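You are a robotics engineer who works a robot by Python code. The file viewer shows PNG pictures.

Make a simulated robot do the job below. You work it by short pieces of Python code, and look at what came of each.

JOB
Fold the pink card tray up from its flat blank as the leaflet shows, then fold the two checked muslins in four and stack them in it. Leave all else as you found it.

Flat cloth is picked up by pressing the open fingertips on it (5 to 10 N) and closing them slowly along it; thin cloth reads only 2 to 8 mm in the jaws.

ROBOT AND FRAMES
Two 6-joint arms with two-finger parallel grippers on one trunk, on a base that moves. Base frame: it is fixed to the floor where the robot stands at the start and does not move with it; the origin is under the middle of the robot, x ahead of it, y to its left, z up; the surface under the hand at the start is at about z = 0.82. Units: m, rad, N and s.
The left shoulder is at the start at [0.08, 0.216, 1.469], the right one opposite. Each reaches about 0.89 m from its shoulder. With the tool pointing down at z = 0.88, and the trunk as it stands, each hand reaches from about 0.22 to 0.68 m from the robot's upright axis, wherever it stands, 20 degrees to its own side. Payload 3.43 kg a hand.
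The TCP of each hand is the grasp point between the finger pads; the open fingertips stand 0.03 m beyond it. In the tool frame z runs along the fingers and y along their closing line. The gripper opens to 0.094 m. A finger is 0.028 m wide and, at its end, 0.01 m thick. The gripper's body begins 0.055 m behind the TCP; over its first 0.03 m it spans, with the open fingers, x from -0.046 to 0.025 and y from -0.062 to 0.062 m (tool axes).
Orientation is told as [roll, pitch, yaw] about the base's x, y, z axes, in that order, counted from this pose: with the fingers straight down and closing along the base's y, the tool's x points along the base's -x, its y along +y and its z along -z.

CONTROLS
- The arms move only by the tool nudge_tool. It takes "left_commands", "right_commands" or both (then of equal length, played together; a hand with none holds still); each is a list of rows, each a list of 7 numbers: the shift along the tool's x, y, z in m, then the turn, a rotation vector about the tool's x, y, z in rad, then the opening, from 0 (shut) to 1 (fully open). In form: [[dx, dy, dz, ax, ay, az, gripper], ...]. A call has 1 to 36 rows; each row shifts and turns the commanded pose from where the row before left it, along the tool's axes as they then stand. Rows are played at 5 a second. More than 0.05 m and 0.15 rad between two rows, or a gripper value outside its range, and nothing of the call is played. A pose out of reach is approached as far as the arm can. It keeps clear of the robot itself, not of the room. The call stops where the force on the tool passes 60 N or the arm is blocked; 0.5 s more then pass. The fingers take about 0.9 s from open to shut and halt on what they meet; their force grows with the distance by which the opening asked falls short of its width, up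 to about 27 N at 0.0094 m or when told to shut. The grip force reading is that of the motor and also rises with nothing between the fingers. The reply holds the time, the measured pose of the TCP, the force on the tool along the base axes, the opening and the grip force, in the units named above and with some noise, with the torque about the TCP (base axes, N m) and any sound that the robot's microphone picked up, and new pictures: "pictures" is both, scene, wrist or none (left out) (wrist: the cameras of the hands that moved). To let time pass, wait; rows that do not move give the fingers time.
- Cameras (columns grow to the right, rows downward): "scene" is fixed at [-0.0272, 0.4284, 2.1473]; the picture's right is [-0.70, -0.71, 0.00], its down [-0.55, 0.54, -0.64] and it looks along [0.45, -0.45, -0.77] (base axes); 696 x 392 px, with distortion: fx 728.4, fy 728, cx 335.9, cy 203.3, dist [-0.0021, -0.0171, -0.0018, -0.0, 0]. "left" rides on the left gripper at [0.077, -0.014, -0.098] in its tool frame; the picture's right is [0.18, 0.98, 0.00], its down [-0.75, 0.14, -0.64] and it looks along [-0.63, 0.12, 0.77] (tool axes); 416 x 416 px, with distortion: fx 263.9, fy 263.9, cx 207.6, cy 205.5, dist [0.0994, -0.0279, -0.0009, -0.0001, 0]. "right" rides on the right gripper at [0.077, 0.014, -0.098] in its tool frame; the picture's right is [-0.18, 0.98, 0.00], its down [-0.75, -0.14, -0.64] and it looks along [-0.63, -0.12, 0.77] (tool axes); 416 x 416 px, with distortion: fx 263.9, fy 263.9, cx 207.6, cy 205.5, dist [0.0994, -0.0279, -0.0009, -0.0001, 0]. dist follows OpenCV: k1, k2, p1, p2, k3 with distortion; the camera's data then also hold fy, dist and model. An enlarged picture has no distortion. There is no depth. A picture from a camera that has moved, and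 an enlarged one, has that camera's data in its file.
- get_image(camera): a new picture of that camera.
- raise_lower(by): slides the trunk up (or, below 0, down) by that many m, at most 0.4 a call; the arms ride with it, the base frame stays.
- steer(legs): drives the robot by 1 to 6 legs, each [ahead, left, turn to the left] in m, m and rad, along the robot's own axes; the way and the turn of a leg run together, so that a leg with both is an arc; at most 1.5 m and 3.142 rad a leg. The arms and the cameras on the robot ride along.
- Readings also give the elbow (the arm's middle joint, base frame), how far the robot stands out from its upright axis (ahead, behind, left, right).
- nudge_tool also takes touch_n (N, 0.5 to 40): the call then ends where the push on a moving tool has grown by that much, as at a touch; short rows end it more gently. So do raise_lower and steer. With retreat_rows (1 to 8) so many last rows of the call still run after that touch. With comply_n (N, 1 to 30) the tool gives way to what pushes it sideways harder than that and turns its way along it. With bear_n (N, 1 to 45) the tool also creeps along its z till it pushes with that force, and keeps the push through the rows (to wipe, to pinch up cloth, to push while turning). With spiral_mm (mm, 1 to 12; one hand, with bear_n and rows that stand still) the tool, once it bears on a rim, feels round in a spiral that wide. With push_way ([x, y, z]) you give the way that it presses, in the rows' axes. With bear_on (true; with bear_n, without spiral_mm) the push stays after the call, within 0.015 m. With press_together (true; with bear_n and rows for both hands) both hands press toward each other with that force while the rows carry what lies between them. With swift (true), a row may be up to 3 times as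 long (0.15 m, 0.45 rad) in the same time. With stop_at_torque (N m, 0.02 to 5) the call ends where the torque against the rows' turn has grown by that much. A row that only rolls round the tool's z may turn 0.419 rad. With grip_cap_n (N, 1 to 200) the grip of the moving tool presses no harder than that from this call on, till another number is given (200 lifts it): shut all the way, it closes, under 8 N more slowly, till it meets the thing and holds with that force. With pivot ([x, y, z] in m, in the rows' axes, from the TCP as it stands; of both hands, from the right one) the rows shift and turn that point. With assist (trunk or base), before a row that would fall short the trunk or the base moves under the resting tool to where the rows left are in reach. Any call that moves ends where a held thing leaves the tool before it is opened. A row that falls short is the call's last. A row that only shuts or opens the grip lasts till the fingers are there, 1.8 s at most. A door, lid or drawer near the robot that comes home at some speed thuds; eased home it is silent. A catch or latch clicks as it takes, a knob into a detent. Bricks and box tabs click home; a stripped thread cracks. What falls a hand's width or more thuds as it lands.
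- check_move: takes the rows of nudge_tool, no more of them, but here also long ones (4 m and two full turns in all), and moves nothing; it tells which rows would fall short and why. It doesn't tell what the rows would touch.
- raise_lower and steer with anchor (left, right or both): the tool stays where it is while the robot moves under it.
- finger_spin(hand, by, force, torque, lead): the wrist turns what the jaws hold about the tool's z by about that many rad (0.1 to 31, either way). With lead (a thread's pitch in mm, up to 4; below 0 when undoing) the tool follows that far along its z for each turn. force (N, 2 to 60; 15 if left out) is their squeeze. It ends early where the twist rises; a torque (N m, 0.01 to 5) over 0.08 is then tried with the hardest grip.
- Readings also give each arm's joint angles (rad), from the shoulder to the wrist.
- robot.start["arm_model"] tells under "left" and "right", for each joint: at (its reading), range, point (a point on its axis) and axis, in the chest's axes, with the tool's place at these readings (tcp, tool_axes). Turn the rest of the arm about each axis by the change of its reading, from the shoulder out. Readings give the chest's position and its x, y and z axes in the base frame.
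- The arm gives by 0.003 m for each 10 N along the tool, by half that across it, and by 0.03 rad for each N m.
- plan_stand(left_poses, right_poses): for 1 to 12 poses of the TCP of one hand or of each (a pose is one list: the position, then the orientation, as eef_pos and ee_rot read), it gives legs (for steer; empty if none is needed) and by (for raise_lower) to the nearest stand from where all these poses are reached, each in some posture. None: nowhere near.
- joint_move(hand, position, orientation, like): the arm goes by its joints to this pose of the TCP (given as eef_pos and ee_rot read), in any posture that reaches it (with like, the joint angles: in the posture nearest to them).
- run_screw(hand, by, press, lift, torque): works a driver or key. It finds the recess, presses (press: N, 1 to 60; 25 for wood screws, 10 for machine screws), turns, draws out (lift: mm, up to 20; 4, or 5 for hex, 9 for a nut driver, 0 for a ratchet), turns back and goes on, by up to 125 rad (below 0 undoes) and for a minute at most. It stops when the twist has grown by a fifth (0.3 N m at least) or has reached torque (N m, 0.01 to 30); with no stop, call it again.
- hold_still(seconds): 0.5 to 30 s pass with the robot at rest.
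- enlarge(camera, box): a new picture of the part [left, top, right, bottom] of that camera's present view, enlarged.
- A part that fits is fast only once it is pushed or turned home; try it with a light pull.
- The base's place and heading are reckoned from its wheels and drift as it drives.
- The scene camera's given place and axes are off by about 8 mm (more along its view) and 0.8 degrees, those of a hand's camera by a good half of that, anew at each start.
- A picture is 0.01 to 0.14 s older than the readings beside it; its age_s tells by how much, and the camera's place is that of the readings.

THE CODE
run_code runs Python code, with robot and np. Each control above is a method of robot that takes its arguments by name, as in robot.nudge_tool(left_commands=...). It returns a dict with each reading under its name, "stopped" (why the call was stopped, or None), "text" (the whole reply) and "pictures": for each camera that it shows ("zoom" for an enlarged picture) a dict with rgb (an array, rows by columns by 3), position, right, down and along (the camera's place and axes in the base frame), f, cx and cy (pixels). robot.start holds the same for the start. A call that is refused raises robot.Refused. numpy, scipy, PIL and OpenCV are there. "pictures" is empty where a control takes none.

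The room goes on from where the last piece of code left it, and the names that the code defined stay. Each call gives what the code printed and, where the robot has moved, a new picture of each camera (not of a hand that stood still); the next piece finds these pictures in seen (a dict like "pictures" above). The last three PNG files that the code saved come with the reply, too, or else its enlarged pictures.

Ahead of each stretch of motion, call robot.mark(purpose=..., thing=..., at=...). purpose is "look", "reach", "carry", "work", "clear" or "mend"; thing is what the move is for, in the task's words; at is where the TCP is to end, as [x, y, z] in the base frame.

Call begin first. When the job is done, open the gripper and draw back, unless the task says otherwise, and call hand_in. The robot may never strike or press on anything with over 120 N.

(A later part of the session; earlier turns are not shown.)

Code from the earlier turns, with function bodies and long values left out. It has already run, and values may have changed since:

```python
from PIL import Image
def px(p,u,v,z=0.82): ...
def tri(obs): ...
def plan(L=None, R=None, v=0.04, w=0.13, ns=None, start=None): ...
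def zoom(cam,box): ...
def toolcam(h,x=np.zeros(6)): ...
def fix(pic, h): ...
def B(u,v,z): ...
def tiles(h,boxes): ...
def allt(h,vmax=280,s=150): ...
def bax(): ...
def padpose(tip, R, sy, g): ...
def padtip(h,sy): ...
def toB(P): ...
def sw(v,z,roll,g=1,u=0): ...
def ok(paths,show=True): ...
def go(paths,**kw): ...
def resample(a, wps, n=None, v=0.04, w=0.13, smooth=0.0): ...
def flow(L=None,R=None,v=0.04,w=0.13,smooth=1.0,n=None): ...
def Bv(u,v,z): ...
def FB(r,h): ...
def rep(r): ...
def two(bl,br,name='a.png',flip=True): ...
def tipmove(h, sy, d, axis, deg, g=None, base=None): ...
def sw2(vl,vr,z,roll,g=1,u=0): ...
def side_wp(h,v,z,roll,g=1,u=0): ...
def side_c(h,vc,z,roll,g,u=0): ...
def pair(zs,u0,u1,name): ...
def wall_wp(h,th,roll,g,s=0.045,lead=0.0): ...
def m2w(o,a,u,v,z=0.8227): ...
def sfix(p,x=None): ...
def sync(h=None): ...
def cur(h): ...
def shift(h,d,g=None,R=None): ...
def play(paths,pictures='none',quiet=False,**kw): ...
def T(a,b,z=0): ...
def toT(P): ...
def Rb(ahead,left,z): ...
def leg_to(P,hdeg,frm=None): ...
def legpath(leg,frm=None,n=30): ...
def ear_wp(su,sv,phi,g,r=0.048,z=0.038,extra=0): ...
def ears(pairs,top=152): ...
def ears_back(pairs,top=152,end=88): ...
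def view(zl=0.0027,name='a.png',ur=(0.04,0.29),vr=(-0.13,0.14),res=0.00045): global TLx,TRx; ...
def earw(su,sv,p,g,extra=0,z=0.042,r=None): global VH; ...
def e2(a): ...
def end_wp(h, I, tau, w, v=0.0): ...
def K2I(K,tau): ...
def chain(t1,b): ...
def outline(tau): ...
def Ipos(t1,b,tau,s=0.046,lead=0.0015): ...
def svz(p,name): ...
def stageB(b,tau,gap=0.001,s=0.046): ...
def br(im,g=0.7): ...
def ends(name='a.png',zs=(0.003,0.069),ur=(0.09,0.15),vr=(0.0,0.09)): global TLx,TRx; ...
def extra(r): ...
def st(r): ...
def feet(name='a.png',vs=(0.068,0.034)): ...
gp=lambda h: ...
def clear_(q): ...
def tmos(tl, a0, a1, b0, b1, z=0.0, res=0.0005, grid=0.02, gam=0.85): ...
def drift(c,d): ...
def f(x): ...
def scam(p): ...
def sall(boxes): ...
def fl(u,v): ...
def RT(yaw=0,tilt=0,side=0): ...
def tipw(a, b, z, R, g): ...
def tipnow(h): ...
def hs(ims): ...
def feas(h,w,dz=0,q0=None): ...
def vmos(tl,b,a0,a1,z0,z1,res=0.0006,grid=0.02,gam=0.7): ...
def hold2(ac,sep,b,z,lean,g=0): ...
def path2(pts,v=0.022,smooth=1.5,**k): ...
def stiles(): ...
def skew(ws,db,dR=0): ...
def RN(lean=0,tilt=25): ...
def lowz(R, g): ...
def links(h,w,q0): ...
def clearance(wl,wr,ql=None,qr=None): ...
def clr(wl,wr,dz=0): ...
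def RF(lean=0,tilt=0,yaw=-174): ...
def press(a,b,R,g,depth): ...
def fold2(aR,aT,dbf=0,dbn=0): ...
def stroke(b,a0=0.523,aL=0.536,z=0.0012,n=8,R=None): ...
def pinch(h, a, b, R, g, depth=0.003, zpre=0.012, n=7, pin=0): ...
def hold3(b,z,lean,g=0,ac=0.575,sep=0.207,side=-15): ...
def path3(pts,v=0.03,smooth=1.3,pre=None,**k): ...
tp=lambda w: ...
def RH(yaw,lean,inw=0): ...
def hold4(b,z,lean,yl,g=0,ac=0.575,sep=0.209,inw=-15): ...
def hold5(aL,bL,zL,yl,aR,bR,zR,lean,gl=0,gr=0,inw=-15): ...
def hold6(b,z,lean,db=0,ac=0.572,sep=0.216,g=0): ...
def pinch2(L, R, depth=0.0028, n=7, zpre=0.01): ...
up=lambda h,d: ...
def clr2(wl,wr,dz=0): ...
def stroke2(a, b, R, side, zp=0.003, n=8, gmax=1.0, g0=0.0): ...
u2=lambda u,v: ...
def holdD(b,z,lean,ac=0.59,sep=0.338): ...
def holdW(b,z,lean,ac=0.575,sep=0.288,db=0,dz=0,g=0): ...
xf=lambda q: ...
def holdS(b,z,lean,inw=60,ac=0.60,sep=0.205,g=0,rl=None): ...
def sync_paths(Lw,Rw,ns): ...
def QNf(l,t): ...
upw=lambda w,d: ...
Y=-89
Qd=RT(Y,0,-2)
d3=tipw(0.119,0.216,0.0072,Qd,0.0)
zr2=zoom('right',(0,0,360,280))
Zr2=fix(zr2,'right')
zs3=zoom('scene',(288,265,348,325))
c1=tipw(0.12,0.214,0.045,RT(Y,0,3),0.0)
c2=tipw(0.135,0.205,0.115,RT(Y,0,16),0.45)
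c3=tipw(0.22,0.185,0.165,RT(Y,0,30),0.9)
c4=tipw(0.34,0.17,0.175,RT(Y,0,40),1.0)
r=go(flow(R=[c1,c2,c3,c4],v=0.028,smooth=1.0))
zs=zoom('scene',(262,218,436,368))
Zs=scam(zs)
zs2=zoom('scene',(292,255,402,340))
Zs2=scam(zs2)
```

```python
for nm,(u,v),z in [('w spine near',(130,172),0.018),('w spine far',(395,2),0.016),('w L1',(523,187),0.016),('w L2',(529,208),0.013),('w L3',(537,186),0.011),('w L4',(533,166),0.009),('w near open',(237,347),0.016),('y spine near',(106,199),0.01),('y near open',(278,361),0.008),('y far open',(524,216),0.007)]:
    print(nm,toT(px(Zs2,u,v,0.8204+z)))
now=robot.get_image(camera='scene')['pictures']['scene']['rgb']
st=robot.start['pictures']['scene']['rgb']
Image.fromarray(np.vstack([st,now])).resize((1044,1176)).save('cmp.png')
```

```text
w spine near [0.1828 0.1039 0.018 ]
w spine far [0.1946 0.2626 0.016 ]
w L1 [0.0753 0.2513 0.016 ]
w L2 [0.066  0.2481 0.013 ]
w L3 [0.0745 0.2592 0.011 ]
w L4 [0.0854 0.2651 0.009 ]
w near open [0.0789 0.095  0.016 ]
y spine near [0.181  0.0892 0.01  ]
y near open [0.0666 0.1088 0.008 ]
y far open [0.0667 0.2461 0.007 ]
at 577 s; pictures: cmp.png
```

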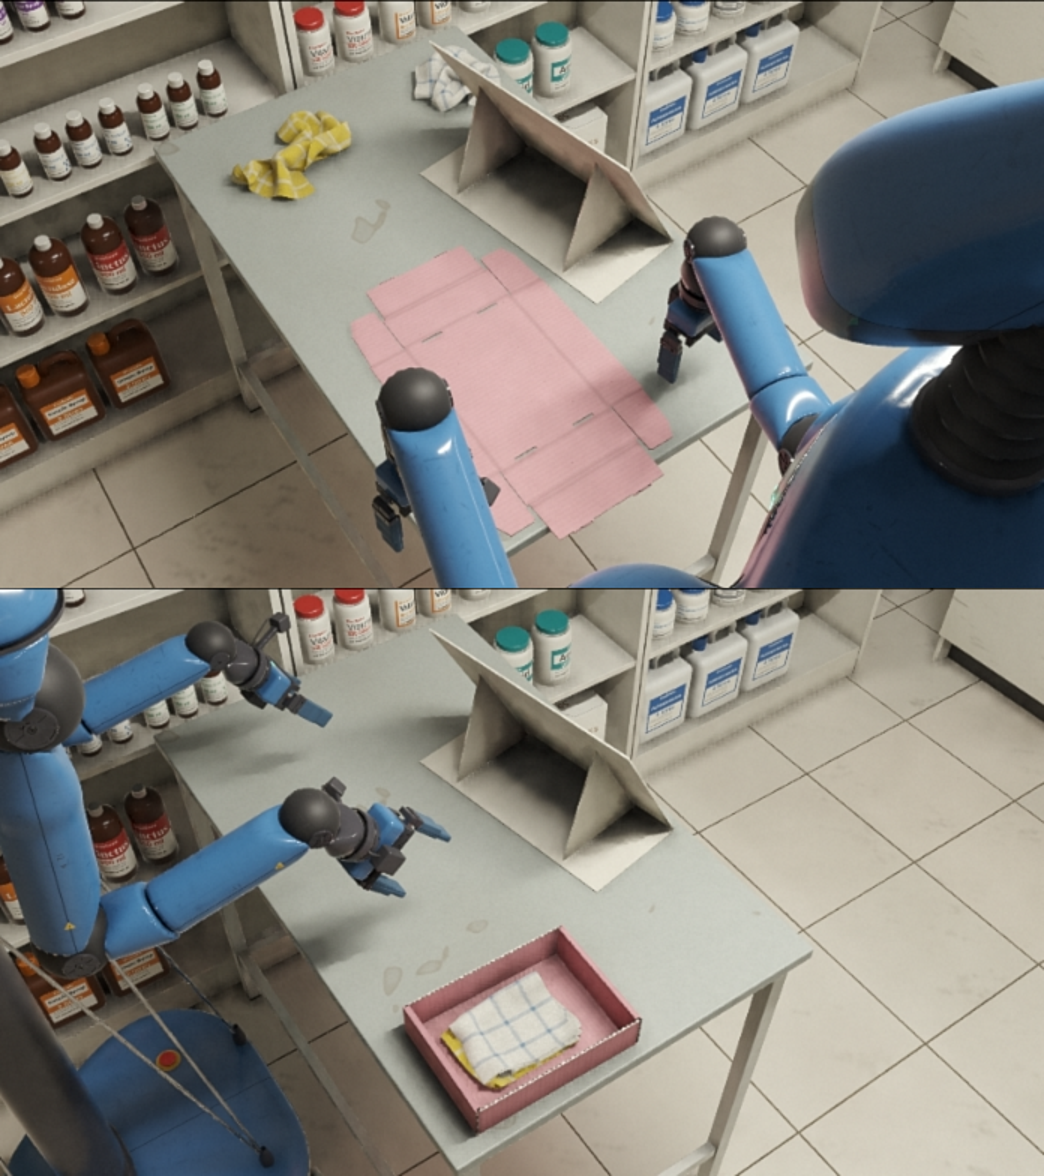

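Request:
hand_in()

```text
Handed in.
```

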